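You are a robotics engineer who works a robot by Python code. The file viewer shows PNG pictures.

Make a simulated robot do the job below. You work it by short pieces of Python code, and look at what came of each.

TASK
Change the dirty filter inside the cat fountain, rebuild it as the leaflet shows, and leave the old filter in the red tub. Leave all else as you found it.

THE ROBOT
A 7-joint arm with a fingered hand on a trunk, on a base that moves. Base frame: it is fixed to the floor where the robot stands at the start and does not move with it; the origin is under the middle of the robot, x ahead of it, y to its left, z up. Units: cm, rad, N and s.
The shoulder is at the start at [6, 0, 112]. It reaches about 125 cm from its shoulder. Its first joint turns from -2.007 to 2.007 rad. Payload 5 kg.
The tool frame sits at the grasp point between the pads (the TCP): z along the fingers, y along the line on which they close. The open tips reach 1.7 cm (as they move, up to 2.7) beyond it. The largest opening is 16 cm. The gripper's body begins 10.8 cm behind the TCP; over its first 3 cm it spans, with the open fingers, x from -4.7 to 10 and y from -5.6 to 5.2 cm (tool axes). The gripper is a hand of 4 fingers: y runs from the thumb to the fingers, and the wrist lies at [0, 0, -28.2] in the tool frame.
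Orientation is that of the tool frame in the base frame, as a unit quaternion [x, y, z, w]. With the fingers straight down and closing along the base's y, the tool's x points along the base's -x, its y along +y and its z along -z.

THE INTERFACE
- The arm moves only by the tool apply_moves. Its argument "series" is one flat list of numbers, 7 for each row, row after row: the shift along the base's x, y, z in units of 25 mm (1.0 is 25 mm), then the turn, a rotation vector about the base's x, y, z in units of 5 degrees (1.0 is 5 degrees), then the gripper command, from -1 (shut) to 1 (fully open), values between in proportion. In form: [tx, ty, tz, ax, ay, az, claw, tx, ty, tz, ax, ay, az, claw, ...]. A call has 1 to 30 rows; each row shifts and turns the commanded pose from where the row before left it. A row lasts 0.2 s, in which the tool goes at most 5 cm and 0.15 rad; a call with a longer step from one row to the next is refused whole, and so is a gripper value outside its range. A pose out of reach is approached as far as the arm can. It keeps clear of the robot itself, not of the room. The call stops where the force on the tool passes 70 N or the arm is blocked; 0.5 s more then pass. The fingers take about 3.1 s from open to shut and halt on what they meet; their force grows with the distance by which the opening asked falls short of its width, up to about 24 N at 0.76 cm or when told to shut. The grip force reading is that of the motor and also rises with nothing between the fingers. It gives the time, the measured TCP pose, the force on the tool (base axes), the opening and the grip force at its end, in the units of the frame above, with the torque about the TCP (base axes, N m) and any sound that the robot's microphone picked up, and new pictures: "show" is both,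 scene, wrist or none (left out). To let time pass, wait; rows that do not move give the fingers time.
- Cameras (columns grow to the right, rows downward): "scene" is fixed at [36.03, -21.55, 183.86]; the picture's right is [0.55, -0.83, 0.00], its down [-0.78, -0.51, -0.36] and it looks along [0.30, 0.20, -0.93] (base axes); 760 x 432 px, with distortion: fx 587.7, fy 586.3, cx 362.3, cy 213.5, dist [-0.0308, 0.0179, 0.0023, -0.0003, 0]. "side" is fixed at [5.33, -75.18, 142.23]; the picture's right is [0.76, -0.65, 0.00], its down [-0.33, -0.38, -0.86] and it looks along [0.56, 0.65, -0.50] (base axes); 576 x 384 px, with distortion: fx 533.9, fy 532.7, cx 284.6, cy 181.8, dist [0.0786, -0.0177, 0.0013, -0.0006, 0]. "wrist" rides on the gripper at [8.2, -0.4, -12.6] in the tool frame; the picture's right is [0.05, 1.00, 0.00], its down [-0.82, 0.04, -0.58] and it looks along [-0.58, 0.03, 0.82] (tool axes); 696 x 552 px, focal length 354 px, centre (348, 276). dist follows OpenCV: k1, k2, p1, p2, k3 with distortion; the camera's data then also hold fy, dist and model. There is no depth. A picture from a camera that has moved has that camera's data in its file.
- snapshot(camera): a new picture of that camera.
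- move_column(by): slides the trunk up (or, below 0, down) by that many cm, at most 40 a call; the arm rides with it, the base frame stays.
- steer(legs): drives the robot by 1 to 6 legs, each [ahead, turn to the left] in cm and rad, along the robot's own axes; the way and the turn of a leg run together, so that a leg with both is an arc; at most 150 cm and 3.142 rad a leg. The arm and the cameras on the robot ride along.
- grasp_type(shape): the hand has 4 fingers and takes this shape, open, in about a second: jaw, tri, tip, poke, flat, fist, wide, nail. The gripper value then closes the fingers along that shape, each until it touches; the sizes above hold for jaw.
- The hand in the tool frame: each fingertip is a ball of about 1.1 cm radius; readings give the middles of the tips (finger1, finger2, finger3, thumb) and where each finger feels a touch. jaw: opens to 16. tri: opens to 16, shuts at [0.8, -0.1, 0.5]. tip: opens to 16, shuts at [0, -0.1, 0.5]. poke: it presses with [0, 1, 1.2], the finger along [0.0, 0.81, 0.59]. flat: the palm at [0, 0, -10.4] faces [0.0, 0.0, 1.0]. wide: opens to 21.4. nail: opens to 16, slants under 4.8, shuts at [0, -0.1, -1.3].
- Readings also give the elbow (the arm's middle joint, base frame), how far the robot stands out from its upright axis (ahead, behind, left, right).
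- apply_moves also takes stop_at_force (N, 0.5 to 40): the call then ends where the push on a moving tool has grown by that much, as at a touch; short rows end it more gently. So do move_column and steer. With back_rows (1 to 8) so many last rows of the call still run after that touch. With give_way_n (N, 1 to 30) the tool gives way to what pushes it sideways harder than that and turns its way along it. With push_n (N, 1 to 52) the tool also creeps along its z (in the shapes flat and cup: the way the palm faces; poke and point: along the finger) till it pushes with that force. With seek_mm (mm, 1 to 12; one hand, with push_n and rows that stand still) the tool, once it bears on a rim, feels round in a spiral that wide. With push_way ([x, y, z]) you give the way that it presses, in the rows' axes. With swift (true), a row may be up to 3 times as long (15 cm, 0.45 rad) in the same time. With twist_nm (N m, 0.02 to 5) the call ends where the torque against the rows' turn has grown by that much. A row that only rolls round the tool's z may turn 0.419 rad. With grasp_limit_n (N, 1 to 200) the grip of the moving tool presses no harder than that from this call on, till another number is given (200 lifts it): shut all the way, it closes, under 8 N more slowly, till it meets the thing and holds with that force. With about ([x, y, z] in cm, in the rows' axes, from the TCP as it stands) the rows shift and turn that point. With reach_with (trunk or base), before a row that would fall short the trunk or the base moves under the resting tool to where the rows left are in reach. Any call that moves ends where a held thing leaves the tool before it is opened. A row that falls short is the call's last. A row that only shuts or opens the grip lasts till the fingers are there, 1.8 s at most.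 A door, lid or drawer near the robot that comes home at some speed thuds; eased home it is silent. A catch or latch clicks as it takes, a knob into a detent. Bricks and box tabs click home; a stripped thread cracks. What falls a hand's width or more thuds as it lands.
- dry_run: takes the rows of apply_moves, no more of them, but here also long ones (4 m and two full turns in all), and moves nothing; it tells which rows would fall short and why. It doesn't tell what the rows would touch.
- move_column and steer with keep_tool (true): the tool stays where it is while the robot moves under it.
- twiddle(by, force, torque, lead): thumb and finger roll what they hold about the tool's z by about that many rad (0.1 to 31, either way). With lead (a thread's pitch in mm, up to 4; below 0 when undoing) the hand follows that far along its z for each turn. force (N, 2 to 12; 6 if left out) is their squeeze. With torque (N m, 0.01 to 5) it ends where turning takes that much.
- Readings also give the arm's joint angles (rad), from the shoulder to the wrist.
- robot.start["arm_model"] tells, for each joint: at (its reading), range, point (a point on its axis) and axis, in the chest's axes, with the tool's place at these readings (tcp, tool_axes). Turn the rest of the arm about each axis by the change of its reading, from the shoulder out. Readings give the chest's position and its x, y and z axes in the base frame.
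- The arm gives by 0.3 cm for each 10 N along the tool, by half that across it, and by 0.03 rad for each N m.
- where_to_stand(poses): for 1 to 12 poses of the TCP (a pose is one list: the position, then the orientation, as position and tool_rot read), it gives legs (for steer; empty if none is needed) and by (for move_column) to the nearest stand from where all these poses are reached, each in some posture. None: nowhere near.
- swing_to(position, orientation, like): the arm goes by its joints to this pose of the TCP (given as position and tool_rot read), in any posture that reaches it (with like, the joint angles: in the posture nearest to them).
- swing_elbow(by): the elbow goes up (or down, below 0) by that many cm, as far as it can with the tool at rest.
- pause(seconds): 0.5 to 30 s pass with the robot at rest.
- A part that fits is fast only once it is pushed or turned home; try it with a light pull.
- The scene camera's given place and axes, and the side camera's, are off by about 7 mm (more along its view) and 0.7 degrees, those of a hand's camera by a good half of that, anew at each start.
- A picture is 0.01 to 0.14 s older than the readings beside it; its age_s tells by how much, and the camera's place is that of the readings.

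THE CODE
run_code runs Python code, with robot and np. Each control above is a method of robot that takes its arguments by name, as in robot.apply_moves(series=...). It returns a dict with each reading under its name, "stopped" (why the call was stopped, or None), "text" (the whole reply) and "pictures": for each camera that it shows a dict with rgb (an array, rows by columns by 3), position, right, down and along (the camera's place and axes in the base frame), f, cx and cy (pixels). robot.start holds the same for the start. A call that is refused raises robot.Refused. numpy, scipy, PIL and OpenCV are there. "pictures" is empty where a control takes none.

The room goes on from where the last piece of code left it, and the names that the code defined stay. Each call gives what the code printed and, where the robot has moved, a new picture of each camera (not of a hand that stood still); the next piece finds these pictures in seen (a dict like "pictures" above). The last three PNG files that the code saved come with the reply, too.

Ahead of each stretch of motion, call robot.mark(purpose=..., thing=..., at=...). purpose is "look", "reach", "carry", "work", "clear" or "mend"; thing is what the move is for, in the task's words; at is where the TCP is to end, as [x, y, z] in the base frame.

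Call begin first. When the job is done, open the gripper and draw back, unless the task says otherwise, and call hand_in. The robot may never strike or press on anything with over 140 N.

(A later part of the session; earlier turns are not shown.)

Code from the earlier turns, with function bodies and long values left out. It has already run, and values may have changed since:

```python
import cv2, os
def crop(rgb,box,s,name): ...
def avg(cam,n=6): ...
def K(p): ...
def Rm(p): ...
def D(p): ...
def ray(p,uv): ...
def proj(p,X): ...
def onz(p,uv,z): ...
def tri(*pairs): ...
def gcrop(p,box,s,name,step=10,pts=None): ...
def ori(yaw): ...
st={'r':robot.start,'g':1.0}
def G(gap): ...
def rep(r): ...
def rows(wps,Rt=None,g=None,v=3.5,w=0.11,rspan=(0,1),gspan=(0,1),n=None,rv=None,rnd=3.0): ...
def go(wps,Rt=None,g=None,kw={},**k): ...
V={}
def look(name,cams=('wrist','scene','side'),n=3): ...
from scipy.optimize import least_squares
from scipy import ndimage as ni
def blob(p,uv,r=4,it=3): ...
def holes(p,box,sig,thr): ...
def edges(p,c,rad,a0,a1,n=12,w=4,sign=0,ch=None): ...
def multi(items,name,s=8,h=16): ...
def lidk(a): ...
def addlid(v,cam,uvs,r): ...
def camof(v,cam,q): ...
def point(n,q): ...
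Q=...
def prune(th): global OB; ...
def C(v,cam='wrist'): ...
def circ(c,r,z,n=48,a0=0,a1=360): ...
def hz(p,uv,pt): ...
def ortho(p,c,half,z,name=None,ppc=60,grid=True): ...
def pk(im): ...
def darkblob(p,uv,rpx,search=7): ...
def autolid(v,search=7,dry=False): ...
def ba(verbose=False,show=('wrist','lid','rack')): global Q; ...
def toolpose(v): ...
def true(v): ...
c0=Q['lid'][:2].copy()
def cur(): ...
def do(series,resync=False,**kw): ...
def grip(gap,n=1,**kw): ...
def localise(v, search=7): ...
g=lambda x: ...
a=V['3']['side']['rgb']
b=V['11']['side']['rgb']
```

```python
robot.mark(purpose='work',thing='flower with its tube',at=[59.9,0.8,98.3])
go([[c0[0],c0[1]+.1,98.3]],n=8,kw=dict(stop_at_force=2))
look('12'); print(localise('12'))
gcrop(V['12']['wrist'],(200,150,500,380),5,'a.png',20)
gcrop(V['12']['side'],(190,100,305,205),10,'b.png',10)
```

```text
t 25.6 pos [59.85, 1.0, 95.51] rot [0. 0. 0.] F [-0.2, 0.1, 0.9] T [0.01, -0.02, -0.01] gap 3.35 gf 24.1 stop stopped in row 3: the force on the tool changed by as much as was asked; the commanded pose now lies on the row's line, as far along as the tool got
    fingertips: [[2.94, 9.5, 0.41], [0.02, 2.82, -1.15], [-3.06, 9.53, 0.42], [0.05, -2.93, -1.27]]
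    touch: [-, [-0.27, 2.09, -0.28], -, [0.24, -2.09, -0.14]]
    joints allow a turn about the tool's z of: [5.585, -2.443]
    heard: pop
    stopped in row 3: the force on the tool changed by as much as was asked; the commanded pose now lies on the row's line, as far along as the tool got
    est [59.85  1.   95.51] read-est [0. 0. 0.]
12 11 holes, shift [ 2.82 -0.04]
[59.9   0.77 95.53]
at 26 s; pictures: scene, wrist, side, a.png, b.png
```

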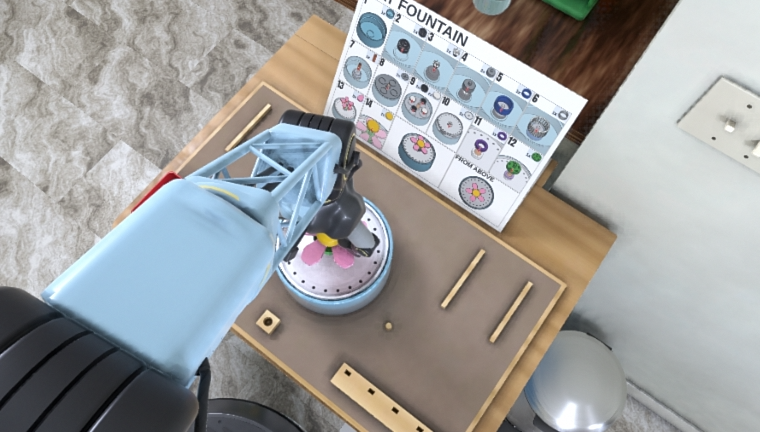

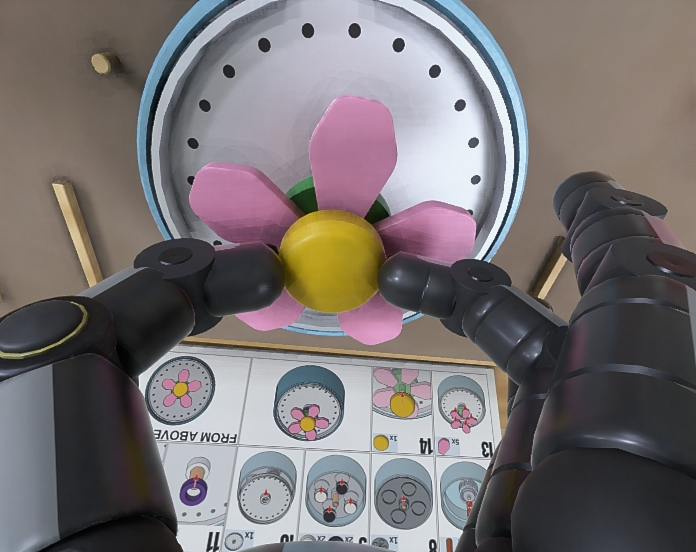

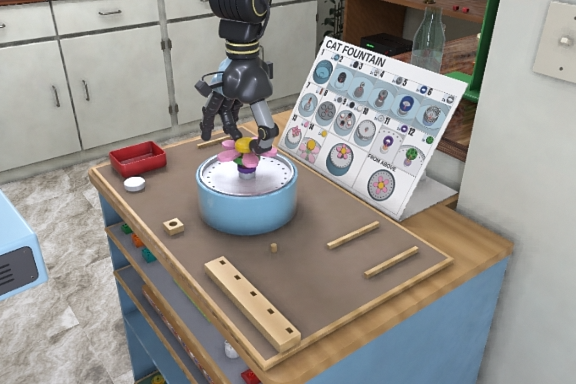

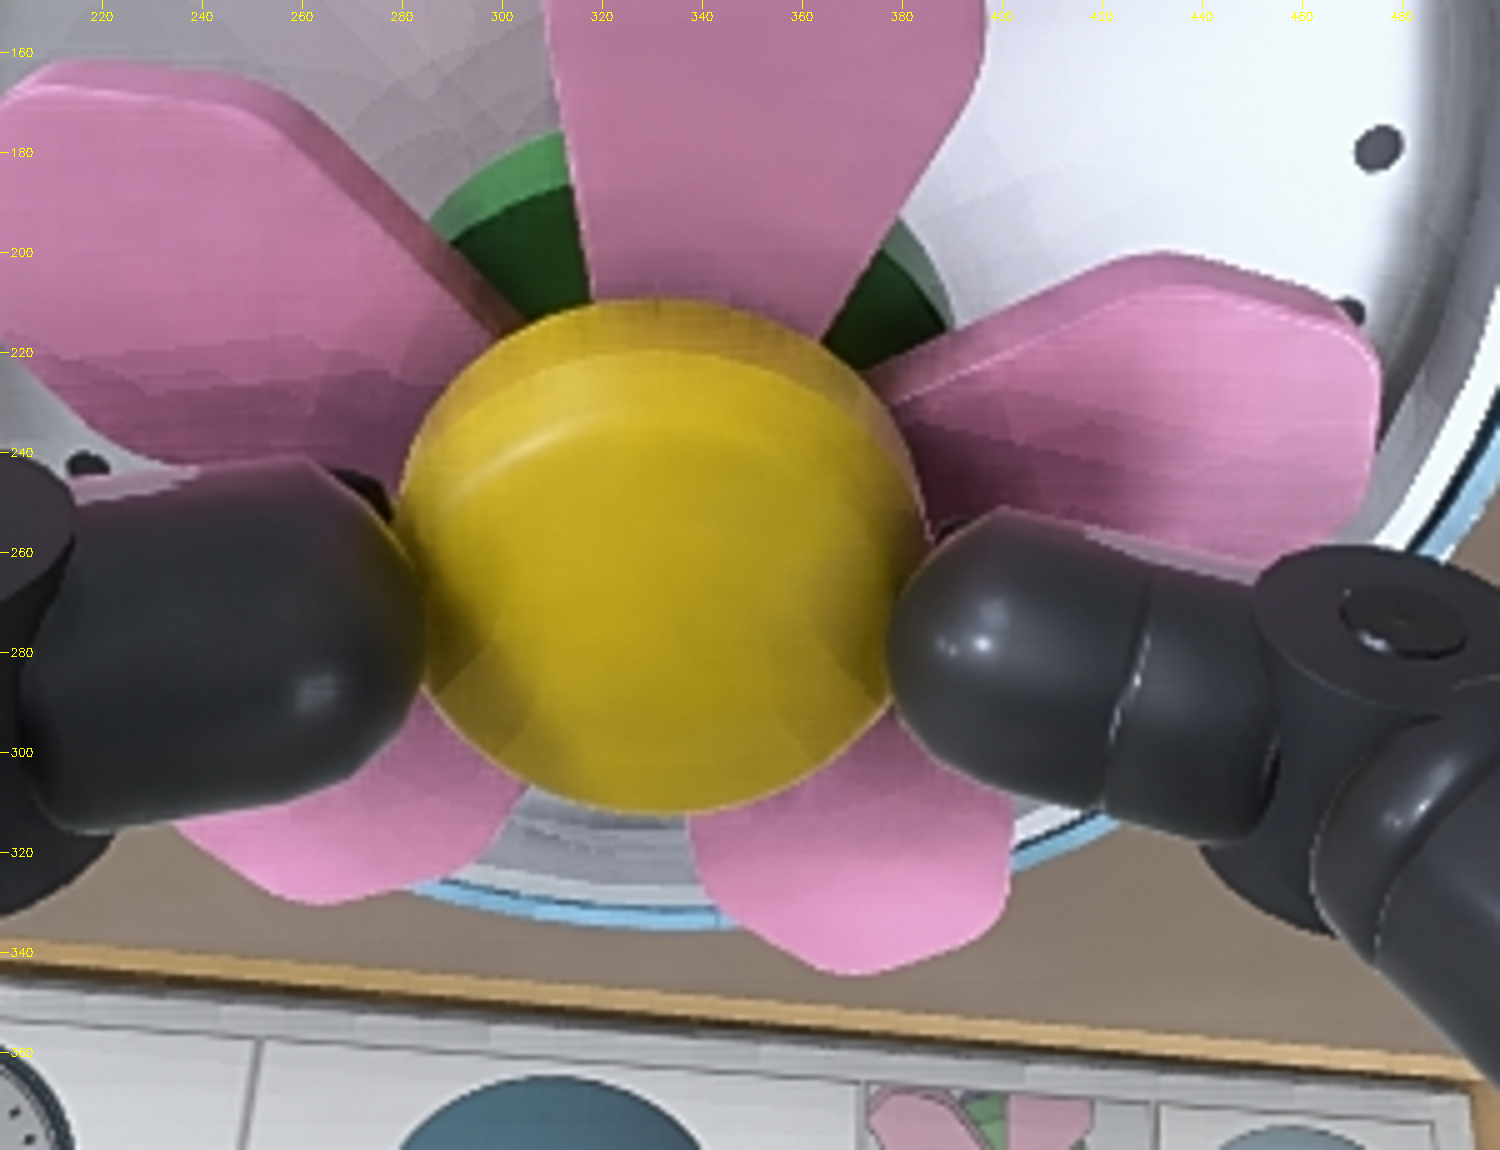

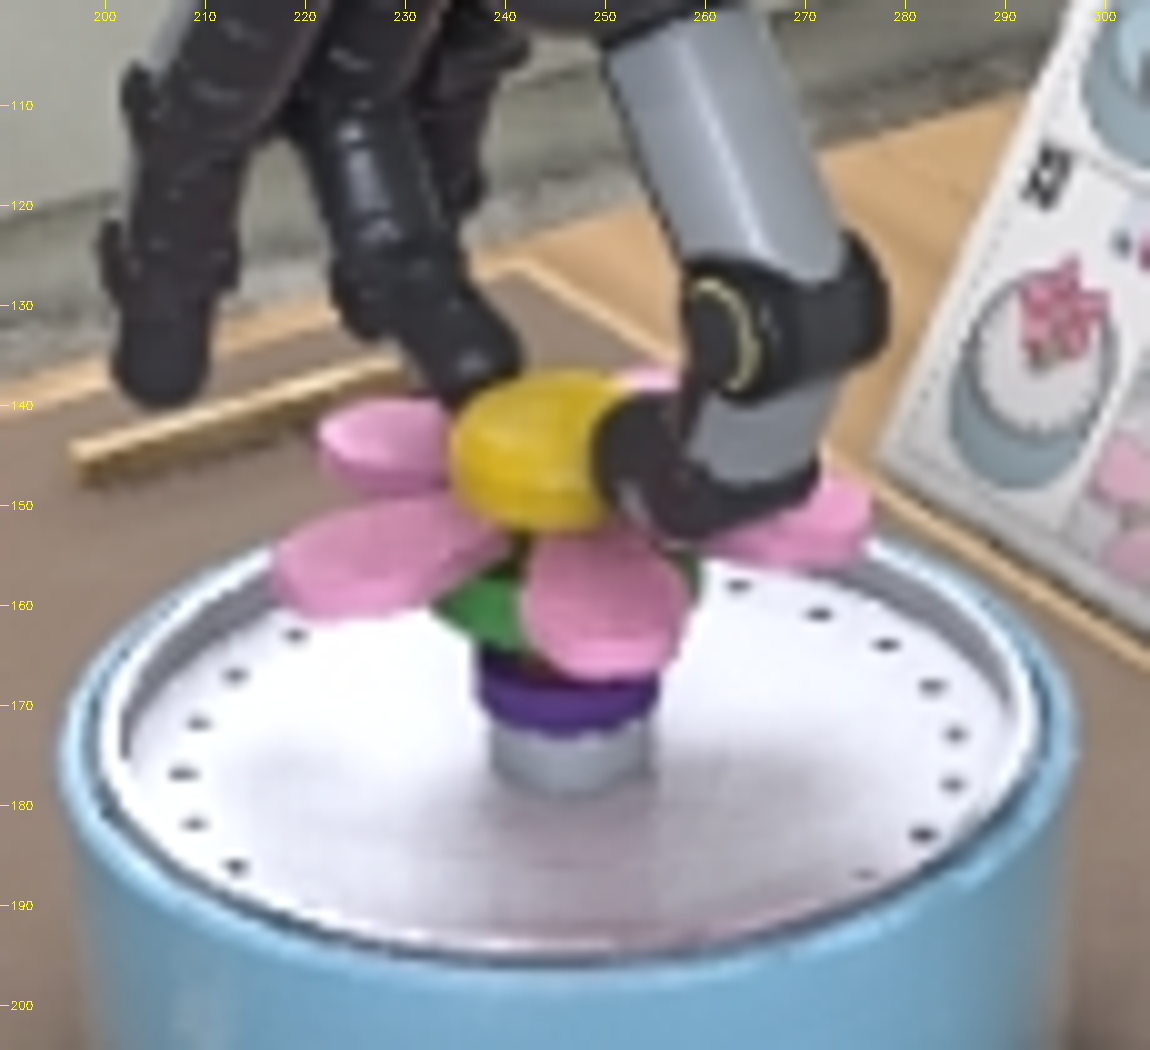

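```python
def pinkfit(v,ref='3',zref=94.8):
    # z, yaw and shift of the petals in view v that best match view ref
    A=ortho(C(ref),c0,7,zref,None,30).astype(float); fa=lambda I:np.clip((np.minimum(I[...,0],I[...,2]*1.25)-I[...,1])/(I[...,0]+20)*6,0,1)
    A_=ni.gaussian_filter(fa(A),1); n=A_.shape[0]; yy,xx=np.mgrid[:n,:n]; rr=np.hypot(xx-n/2+.5,yy-n/2+.5)/30
    def f(q):
        B=ortho(C(v),c0+q[:2],7,zref+q[2],None,30); M=cv2.getRotationMatrix2D((n/2-.5,n/2-.5),-q[3],1); B=cv2.warpAffine(B,M,(n,n),flags=cv2.INTER_CUBIC).astype(float)
        return ((ni.gaussian_filter(fa(B),1)-A_)*mask).ravel()
    B=ortho(C(v),c0,7,zref,None,30); dark=ni.binary_dilation((B.max(2)<95)|(A.max(2)<95),iterations=8); mask=(rr>3)&(rr<6.8)&~dark
    s=least_squares(lambda q:f(q-10),np.full(4,10.),diff_step=[.004,.004,.004,.04],loss='soft_l1',f_scale=.2); return s.x-10
for v in ['7','8','9','10','12']: print(v,pinkfit(v))
def capfit(v,z0,show=None):
    p=C(v); P_=proj(p,circ(c0,2.2,z0,17,130,230)); Pb=proj(p,circ(c0,2.2,z0+.87,13,-45,45)); cc=proj(p,[c0[0],c0[1],z0+.4])[0]
    f=p['rgb'].astype(float); yl=(f[...,1]-f[...,2])/(f[...,1]+f[...,2]+10); pts=[]
    for u in np.r_[P_,Pb]:
        d=(u-cc)/np.linalg.norm(u-cc); s=np.arange(-14,14,.1); q=u+s[:,None]*d; val=ni.map_coordinates(yl,[q[:,1],q[:,0]],order=1); pts.append(q[np.argmin(ni.gaussian_filter1d(val,8,order=1))])
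    pts=np.array(pts)
    def g(q): return np.array([np.linalg.norm(onz(p,u,q[2]+(0 if i<17 else .87))[:2]-q[:2])-2.2 for i,u in enumerate(pts)]+[(q[0]-c0[0])*.3])
    s=least_squares(g,[c0[0],c0[1],z0],loss='soft_l1',f_scale=.02); return s.x,np.abs(s.fun).mean()
for v,z in [('3',95),('7',95),('9',95),('10',95.4),('12',95.3)]: print(v,capfit(v,z),true(v))
a=V['3']['side']['rgb'];b=V['12']['side']['rgb']
gcrop(np.hstack([a[130:190,215:280],b[130:190,215:280]]),(0,0,130,60),13,'b.png',0)
```

```text
7 [ 0.04  0.04 -0.01 -0.71]
8 [-0.02  0.06  0.1  -0.56]
9 [-0.03  0.02  0.13 -1.21]
10 [-0.    0.02  0.45 -1.38]
12 [-0.04  0.04  0.1  -3.63]
3 (array([59.93,  0.7 , 94.91]), np.float64(0.04165726594777598)) [59.82  0.71 98.41]
7 (array([59.97,  0.74, 94.87]), np.float64(0.03588795079680144)) [60.02  0.66 98.74]
9 (array([59.85,  0.72, 95.16]), np.float64(0.04121918804737905)) [59.9   0.78 94.77]
10 (array([59.89,  0.7 , 95.5 ]), np.float64(0.04541711772671391)) [59.92  0.75 95.21]
12 (array([59.88,  0.71, 95.36]), np.float64(0.04292022254430041)) [59.9   0.77 95.53]
at 26 s; pictures: b.png
```

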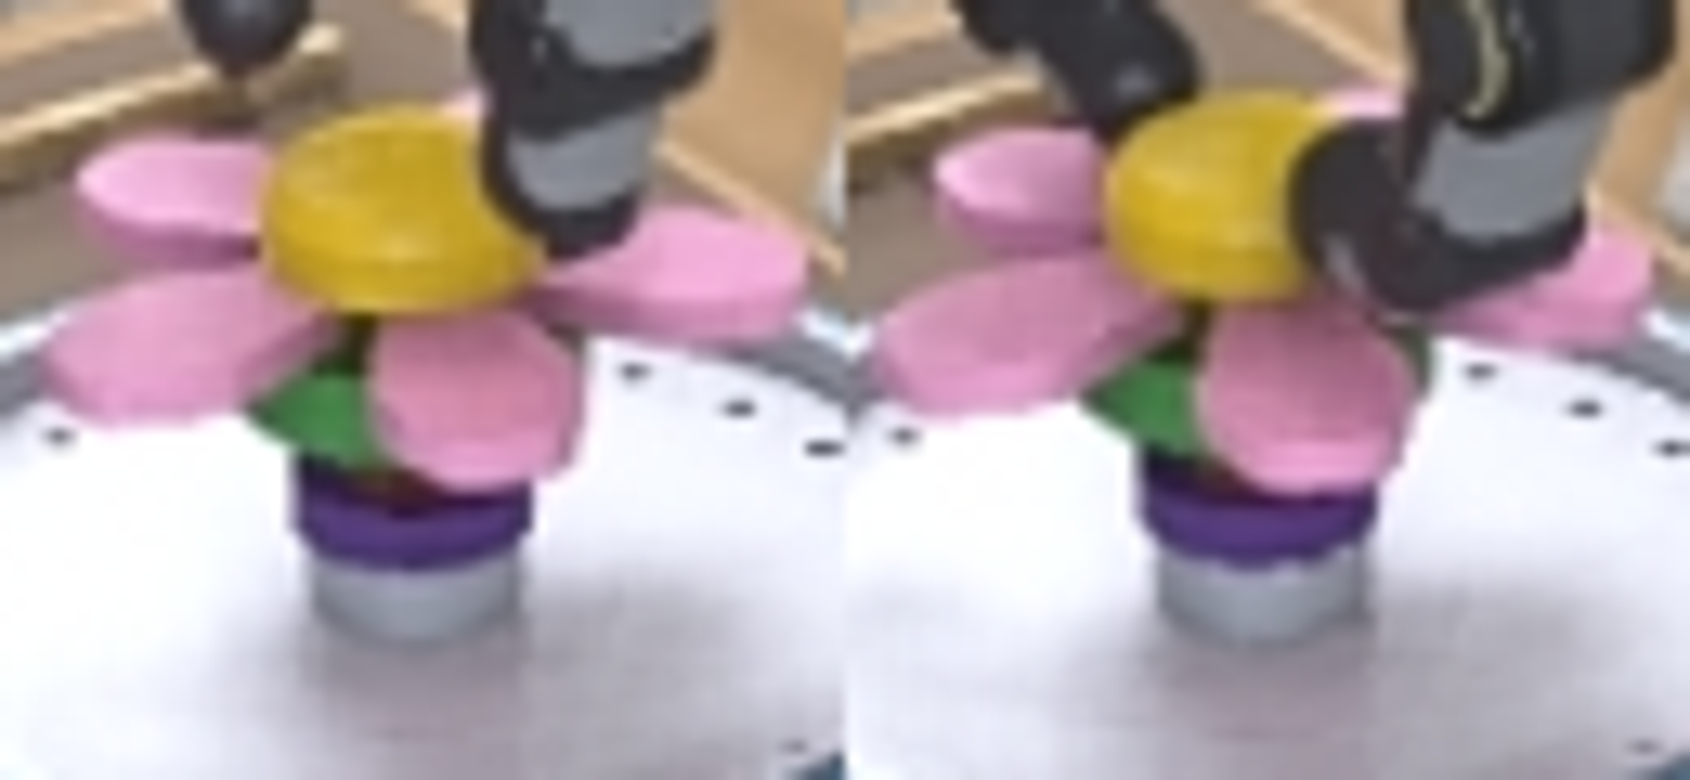

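```python
st['p']=true('12')
robot.mark(purpose='carry',thing='yellow cap',at=[44.2,3.9,83.0])
go([[c0[0],c0[1]+.08,98.2]],n=6,kw=dict(stop_at_force=3))
look('13'); print(localise('13'))
gcrop(V['13']['wrist'],(200,120,500,350),5,'a.png',20)
gcrop(V['13']['side'],(190,100,305,205),10,'b.png',10)
```

```text
t 27.3 pos [59.74, 0.82, 98.24] rot [0. 0. 0.] F [-0.4, 0.4, 0.0] T [-0.03, 0.02, -0.01] gap 3.34 gf 24.0 stop None
    fingertips: [[2.94, 9.5, 0.41], [0.02, 2.82, -1.15], [-3.06, 9.53, 0.42], [0.05, -2.93, -1.27]]
    touch: [-, [-0.29, 2.22, -0.26], -, [0.21, -2.16, -0.22]]
    joints allow a turn about the tool's z of: [5.585, -2.443]
    est [59.9   0.79 98.2 ] read-est [-0.16  0.03  0.04]
13 15 holes, shift [-0.26 -1.54]
[59.79  0.85 98.12]
at 27 s; pictures: scene, wrist, side, a.png, b.png
```

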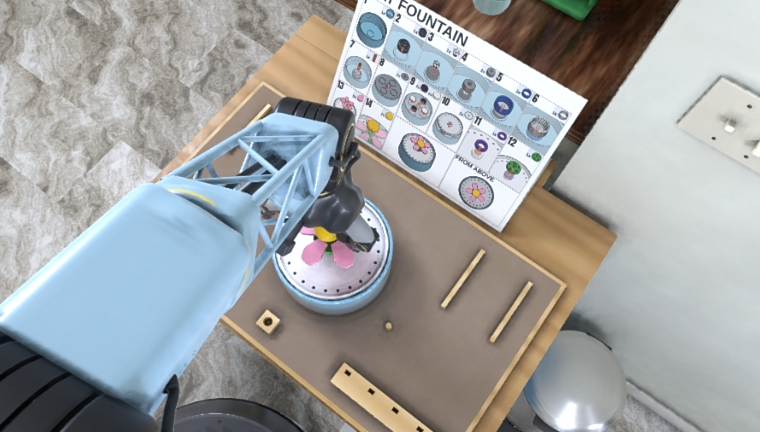

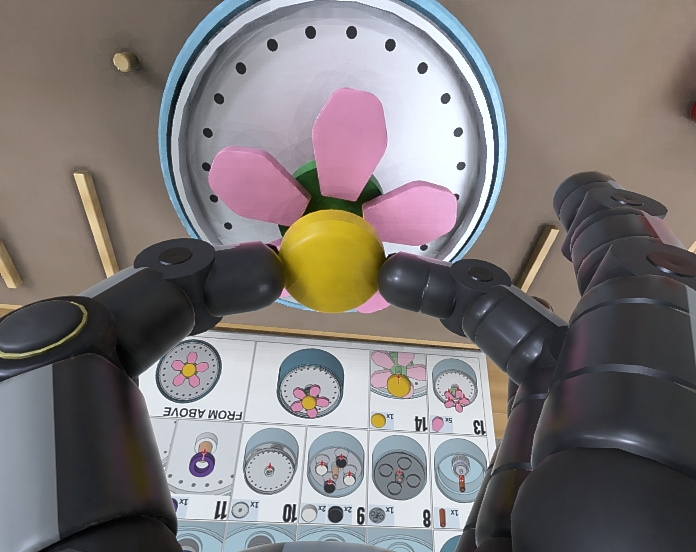

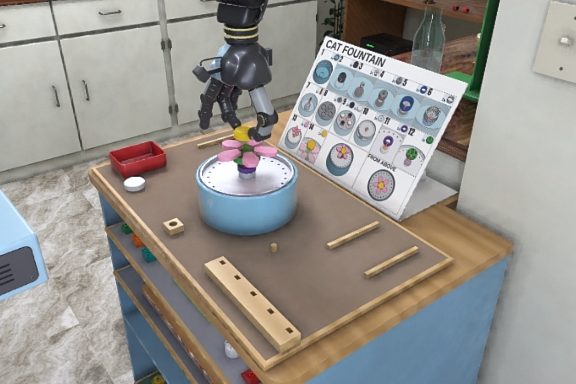

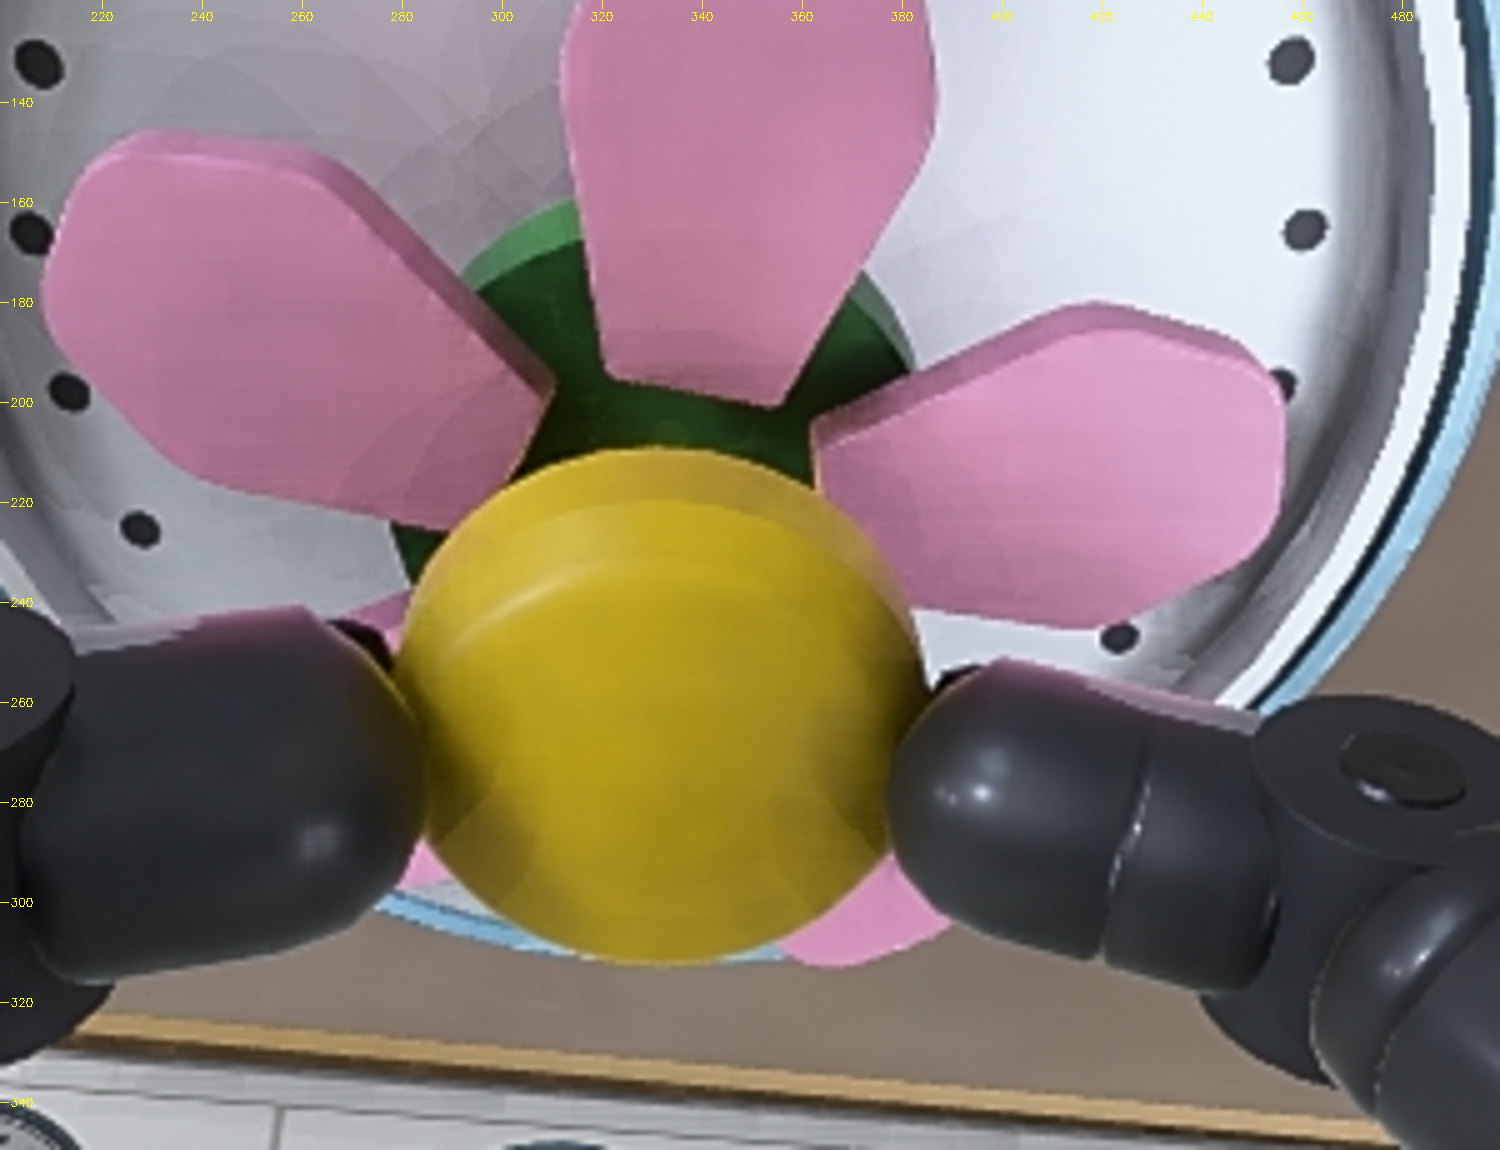

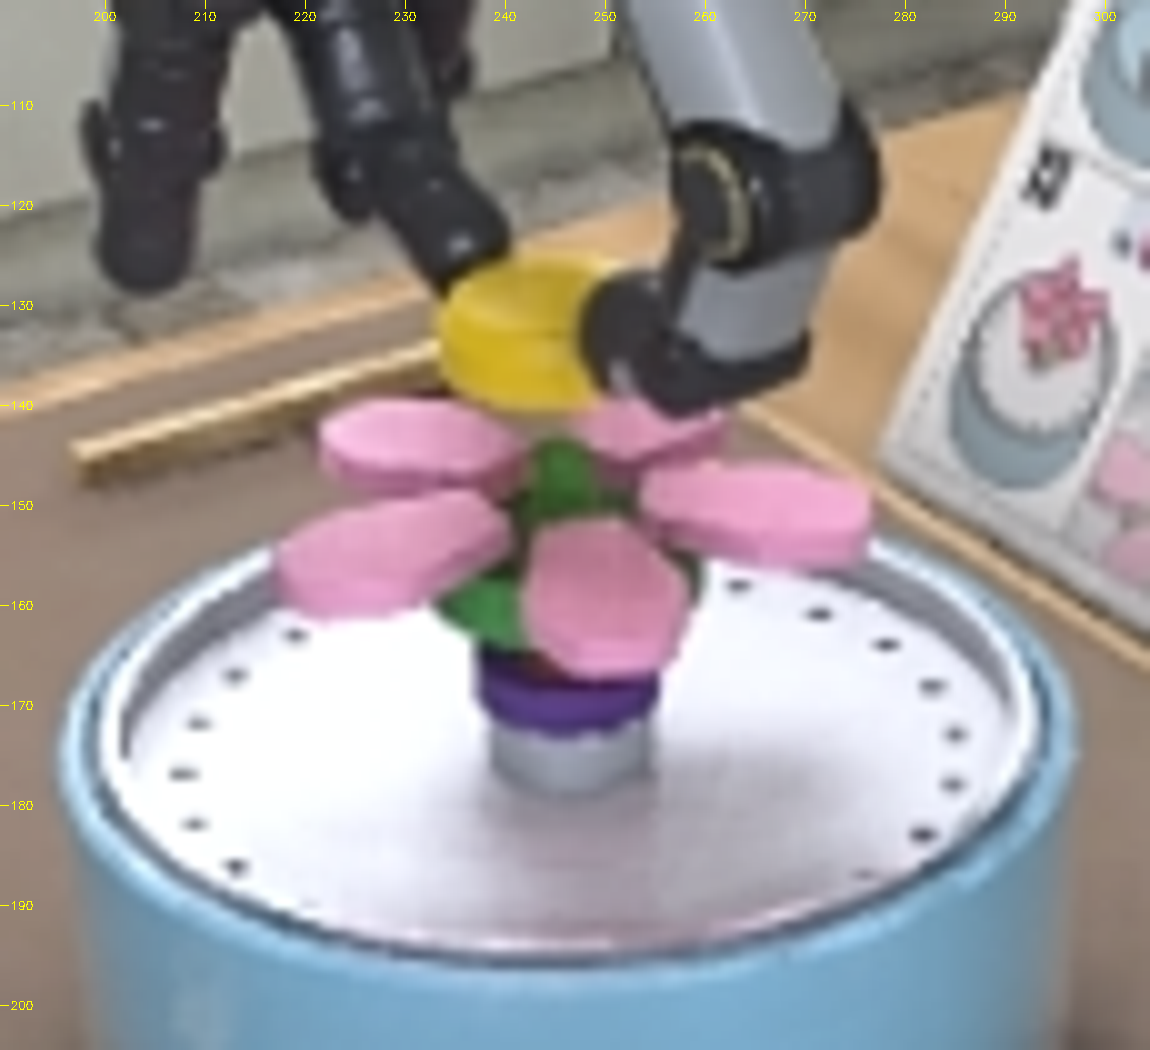

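```python
st['p']=true('13')
blk=Q['block'].copy(); print(blk)
def tcp_for(xy,yaw,off=(0,-.08)):
    o=ori(yaw).apply([off[0],off[1],0]); return np.array([xy[0]-o[0],xy[1]-o[1]])
t=tcp_for(blk,-20)
robot.mark(purpose='carry',thing='yellow cap',at=[float(t[0]),float(t[1]),82.85])
go([[t[0]+.5,t[1],98.6],[t[0],t[1],84.4]],ori(-20),v=3,rnd=6,rspan=(0,.8))
look('14')
w=C('14')
gcrop(w,(200,150,500,380),5,'a.png',20,proj(w,np.r_[circ(blk,.8,blk[2])]))
gcrop(V['14']['side'],(120,170,230,260),10,'b.png',10)
print(pinkfit('13'))
```

```text
[44.11  3.84 82.56]
t 30.3 pos [44.17, 4.13, 84.5] rot [  0.23   0.12 -20.04] F [-0.6, -0.1, -0.7] T [0.03, -0.01, 0.01] gap 3.34 gf 24.2 stop None
    fingertips: [[2.94, 9.5, 0.41], [0.02, 2.82, -1.15], [-3.06, 9.53, 0.42], [0.05, -2.93, -1.27]]
    touch: [-, [-0.27, 2.1, -0.31], -, [0.23, -2.15, -0.18]]
    joints allow a turn about the tool's z of: [5.411, -3.142]
    est [44.14  3.91 84.4 ] read-est [0.03 0.22 0.1 ]
[-0.    0.04  0.09 -3.66]
at 30 s; pictures: scene, wrist, side, a.png, b.png
```

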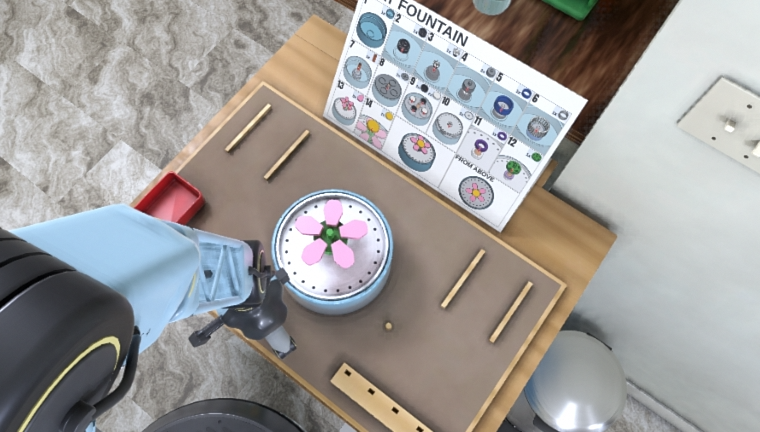

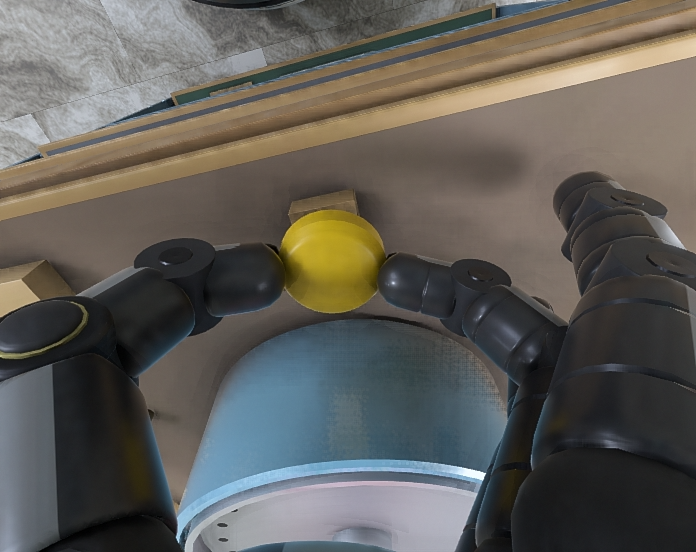

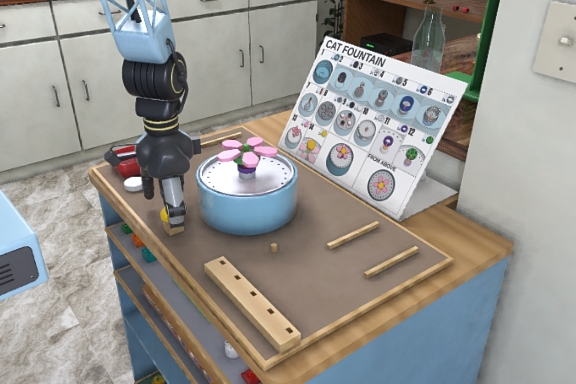

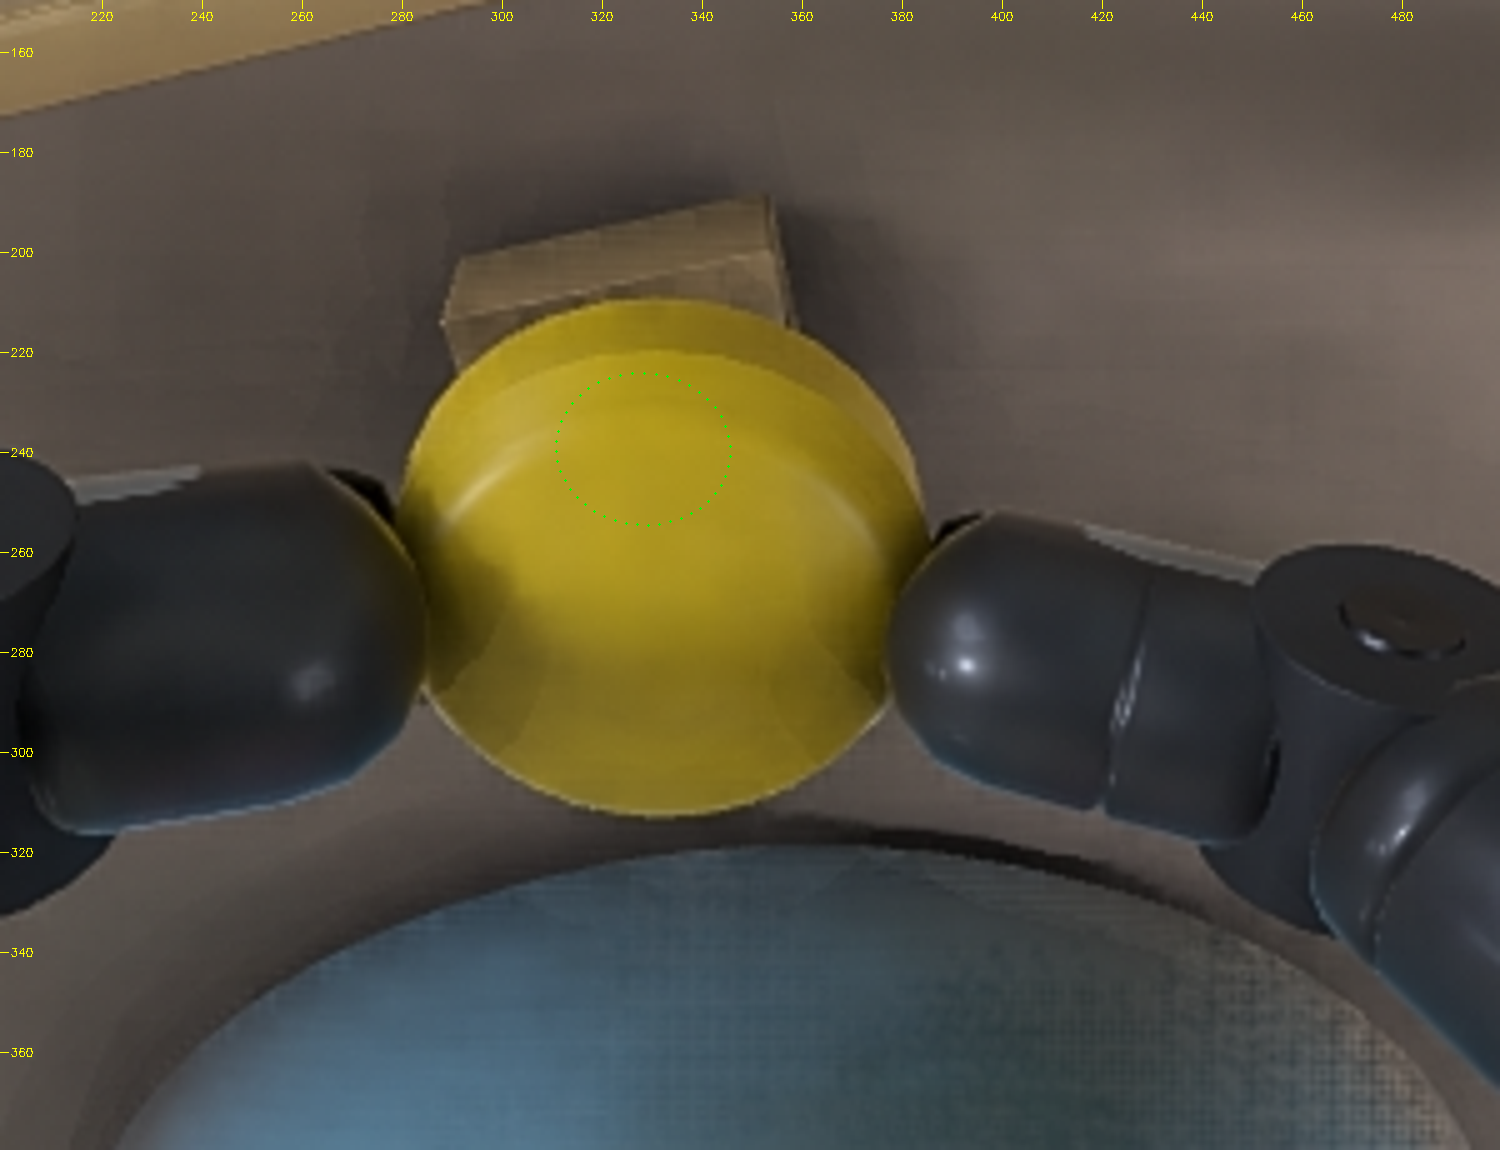

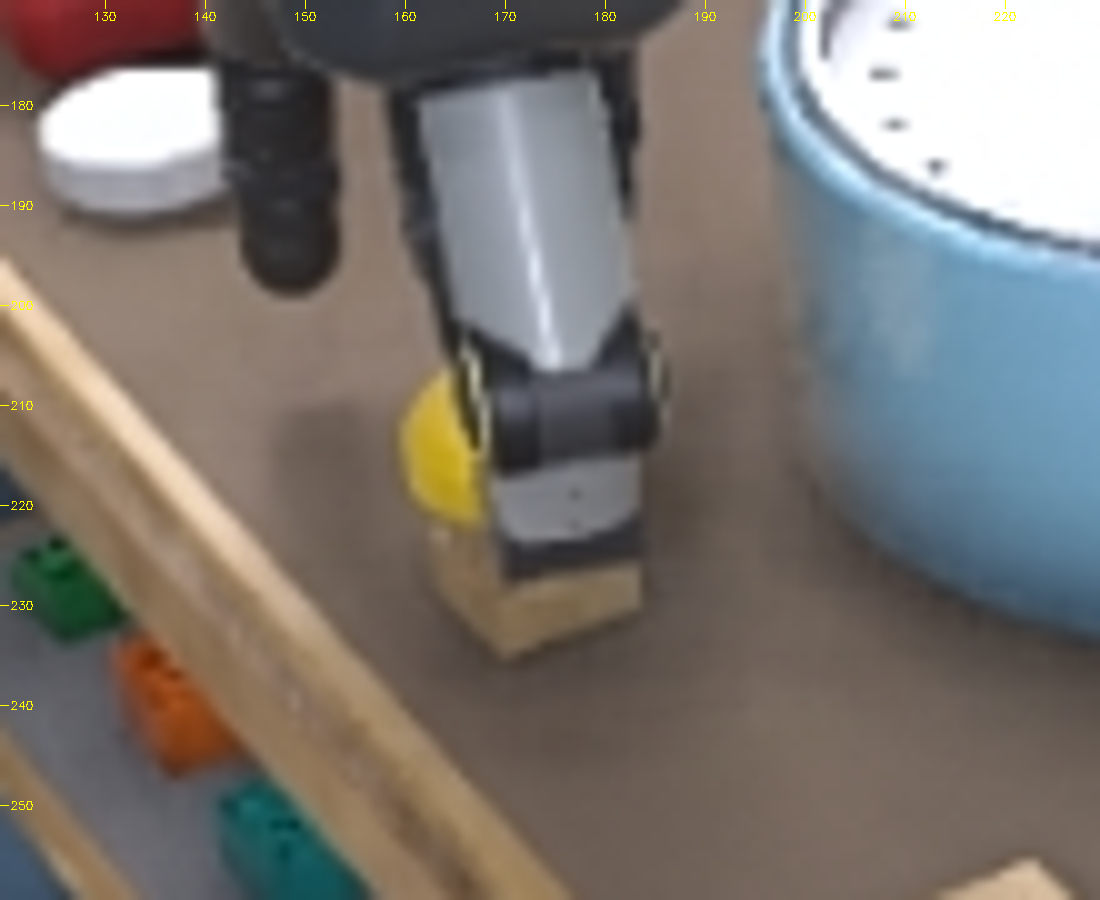

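```python
w=C('14'); print([onz(w,u,blk[2]) for u in [(288,214),(354,200)]])
st['p']=(st['p']+toolpose('14')[0])/2
go([[t[0],t[1],82.5]],n=6,kw=dict(stop_at_force=2,grasp_limit_n=8))
look('15')
gcrop(V['15']['wrist'],(200,150,500,380),5,'a.png',20)
gcrop(V['15']['side'],(120,170,230,260),10,'b.png',10)
```

```text
[array([42.36,  2.57, 82.56]), array([42.59,  5.52, 82.56])]
t 32.0 pos [44.31, 3.99, 82.88] rot [  0.23   0.23 -20.04] F [-0.5, -0.3, 1.1] T [0.0, 0.02, -0.03] gap 3.33 gf 8.6 stop stopped in row 6: the force on the tool changed by as much as was asked; the commanded pose now lies on the row's line, as far along as the tool got
    fingertips: [[2.99, 9.35, 0.48], [-0.02, 2.86, -1.14], [-3.06, 9.53, 0.42], [0.06, -2.95, -1.42]]
    touch: [-, [-0.21, 2.22, -0.4], -, [0.19, -2.11, -0.29]]
    joints allow a turn about the tool's z of: [5.411, -3.142]
    stopped in row 6: the force on the tool changed by as much as was asked; the commanded pose now lies on the row's line, as far along as the tool got
    est [44.31  3.99 82.88] read-est [0. 0. 0.]
at 32 s; pictures: scene, wrist, side, a.png, b.png
```

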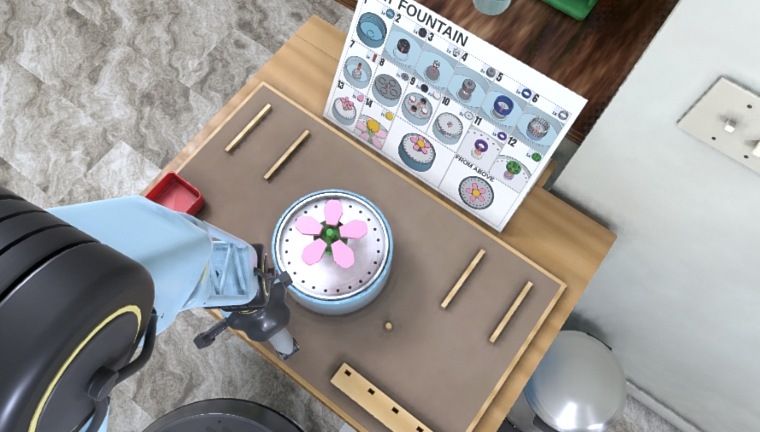

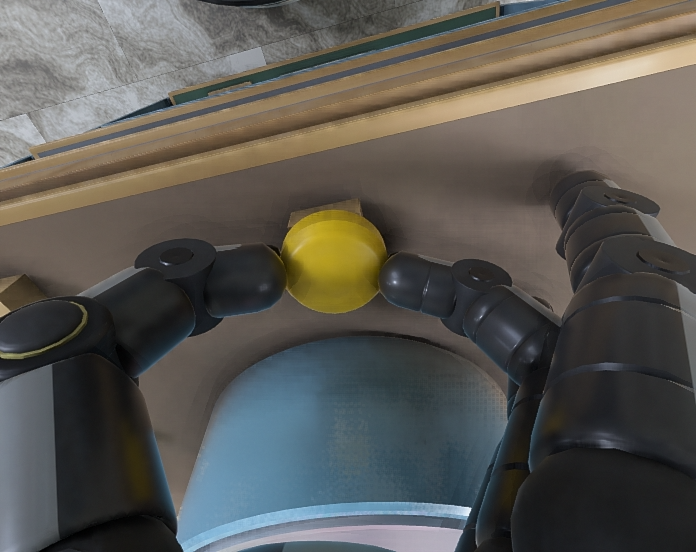

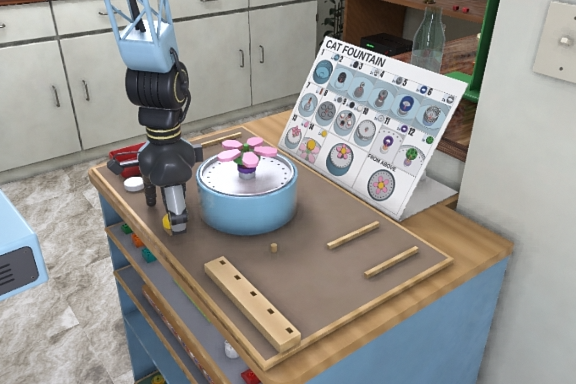

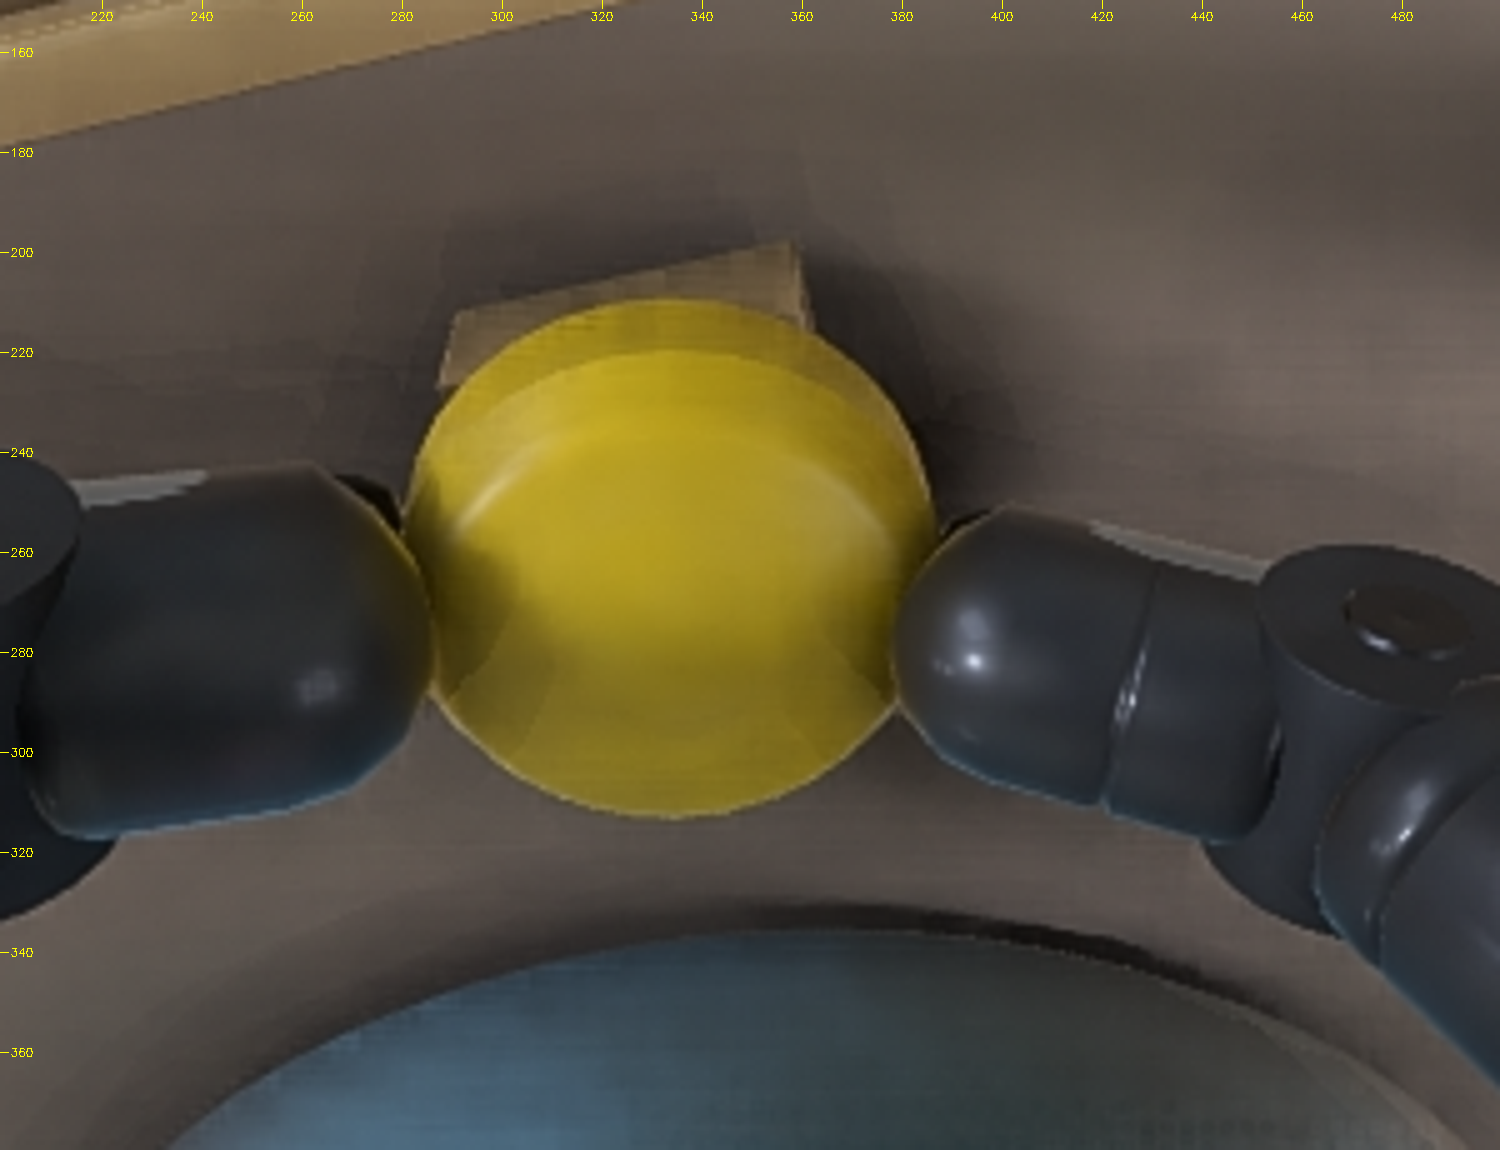

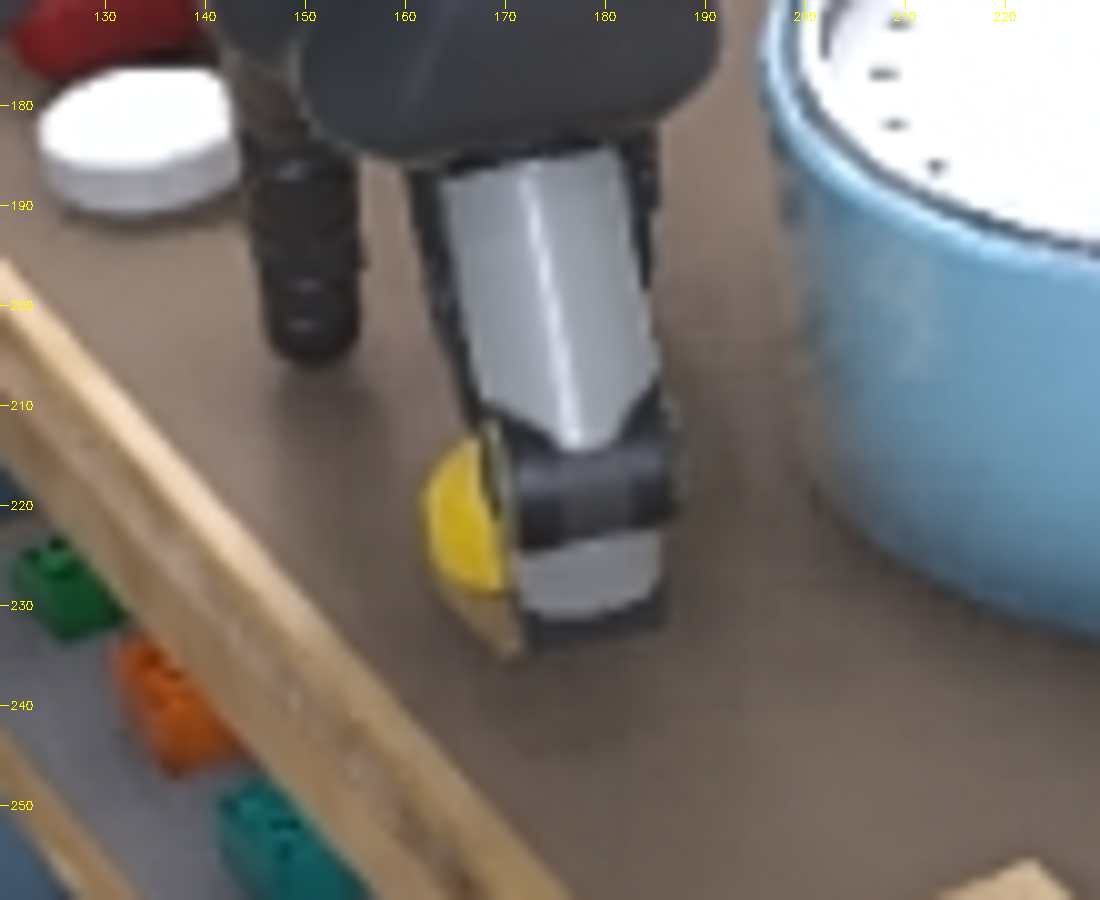

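```python
CAPPARK=(st['p'].copy()+np.r_[t,82.88])/2
robot.mark(purpose='clear',thing='yellow cap',at=[44.2,4.0,86])
grip(4.7,1)
t=tcp_for(c0,-20)
robot.mark(purpose='reach',thing='green hub with its petals',at=[float(t[0]),float(t[1]),94.8])
go([[st['p'][0],st['p'][1],99.3],[t[0]-1,t[1],99.3],[t[0],t[1],97.6]],g=G(2.6),gspan=(.35,.9),v=3.5,rnd=5)
look('16'); print(localise('16'))
gcrop(V['16']['wrist'],(200,120,500,350),5,'a.png',20)
gcrop(V['16']['side'],(150,100,305,245),8,'b.png',10)
```

```text
t 33.5 pos [44.31, 3.99, 82.86] rot [  0.23   0.23 -20.04] F [0.3, -1.1, 0.4] T [-0.02, 0.02, -0.01] gap 4.86 gf 0.1 stop None
    mean force: [0.24, 0.01, 0.33]
    fingertips: [[3.02, 12.26, -1.27], [-0.04, 3.35, -1.22], [-3.04, 12.33, -1.36], [-0.04, -3.6, -1.38]]
    joints allow a turn about the tool's z of: [5.411, -3.142]
    est [44.31  3.99 82.88] read-est [ 0.    0.   -0.02]
t 36.4 pos [59.87, 0.79, 97.49] rot [  0.12   0.23 -20.15] F [0.2, 0.4, 1.1] T [-0.02, 0.01, -0.02] gap 2.75 gf 0.0 stop None
    fingertips: [[3.01, 12.55, -1.57], [-0.09, 2.37, -1.23], [-3.0, 12.33, -1.49], [0.02, -2.75, -1.38]]
    joints allow a turn about the tool's z of: [5.236, -2.793]
    est [59.93  0.79 97.6 ] read-est [-0.06  0.   -0.11]
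16 14 holes, shift [ 0.04 -1.28]
[59.82  0.7  97.48]
at 36 s; pictures: scene, wrist, side, a.png, b.png
```

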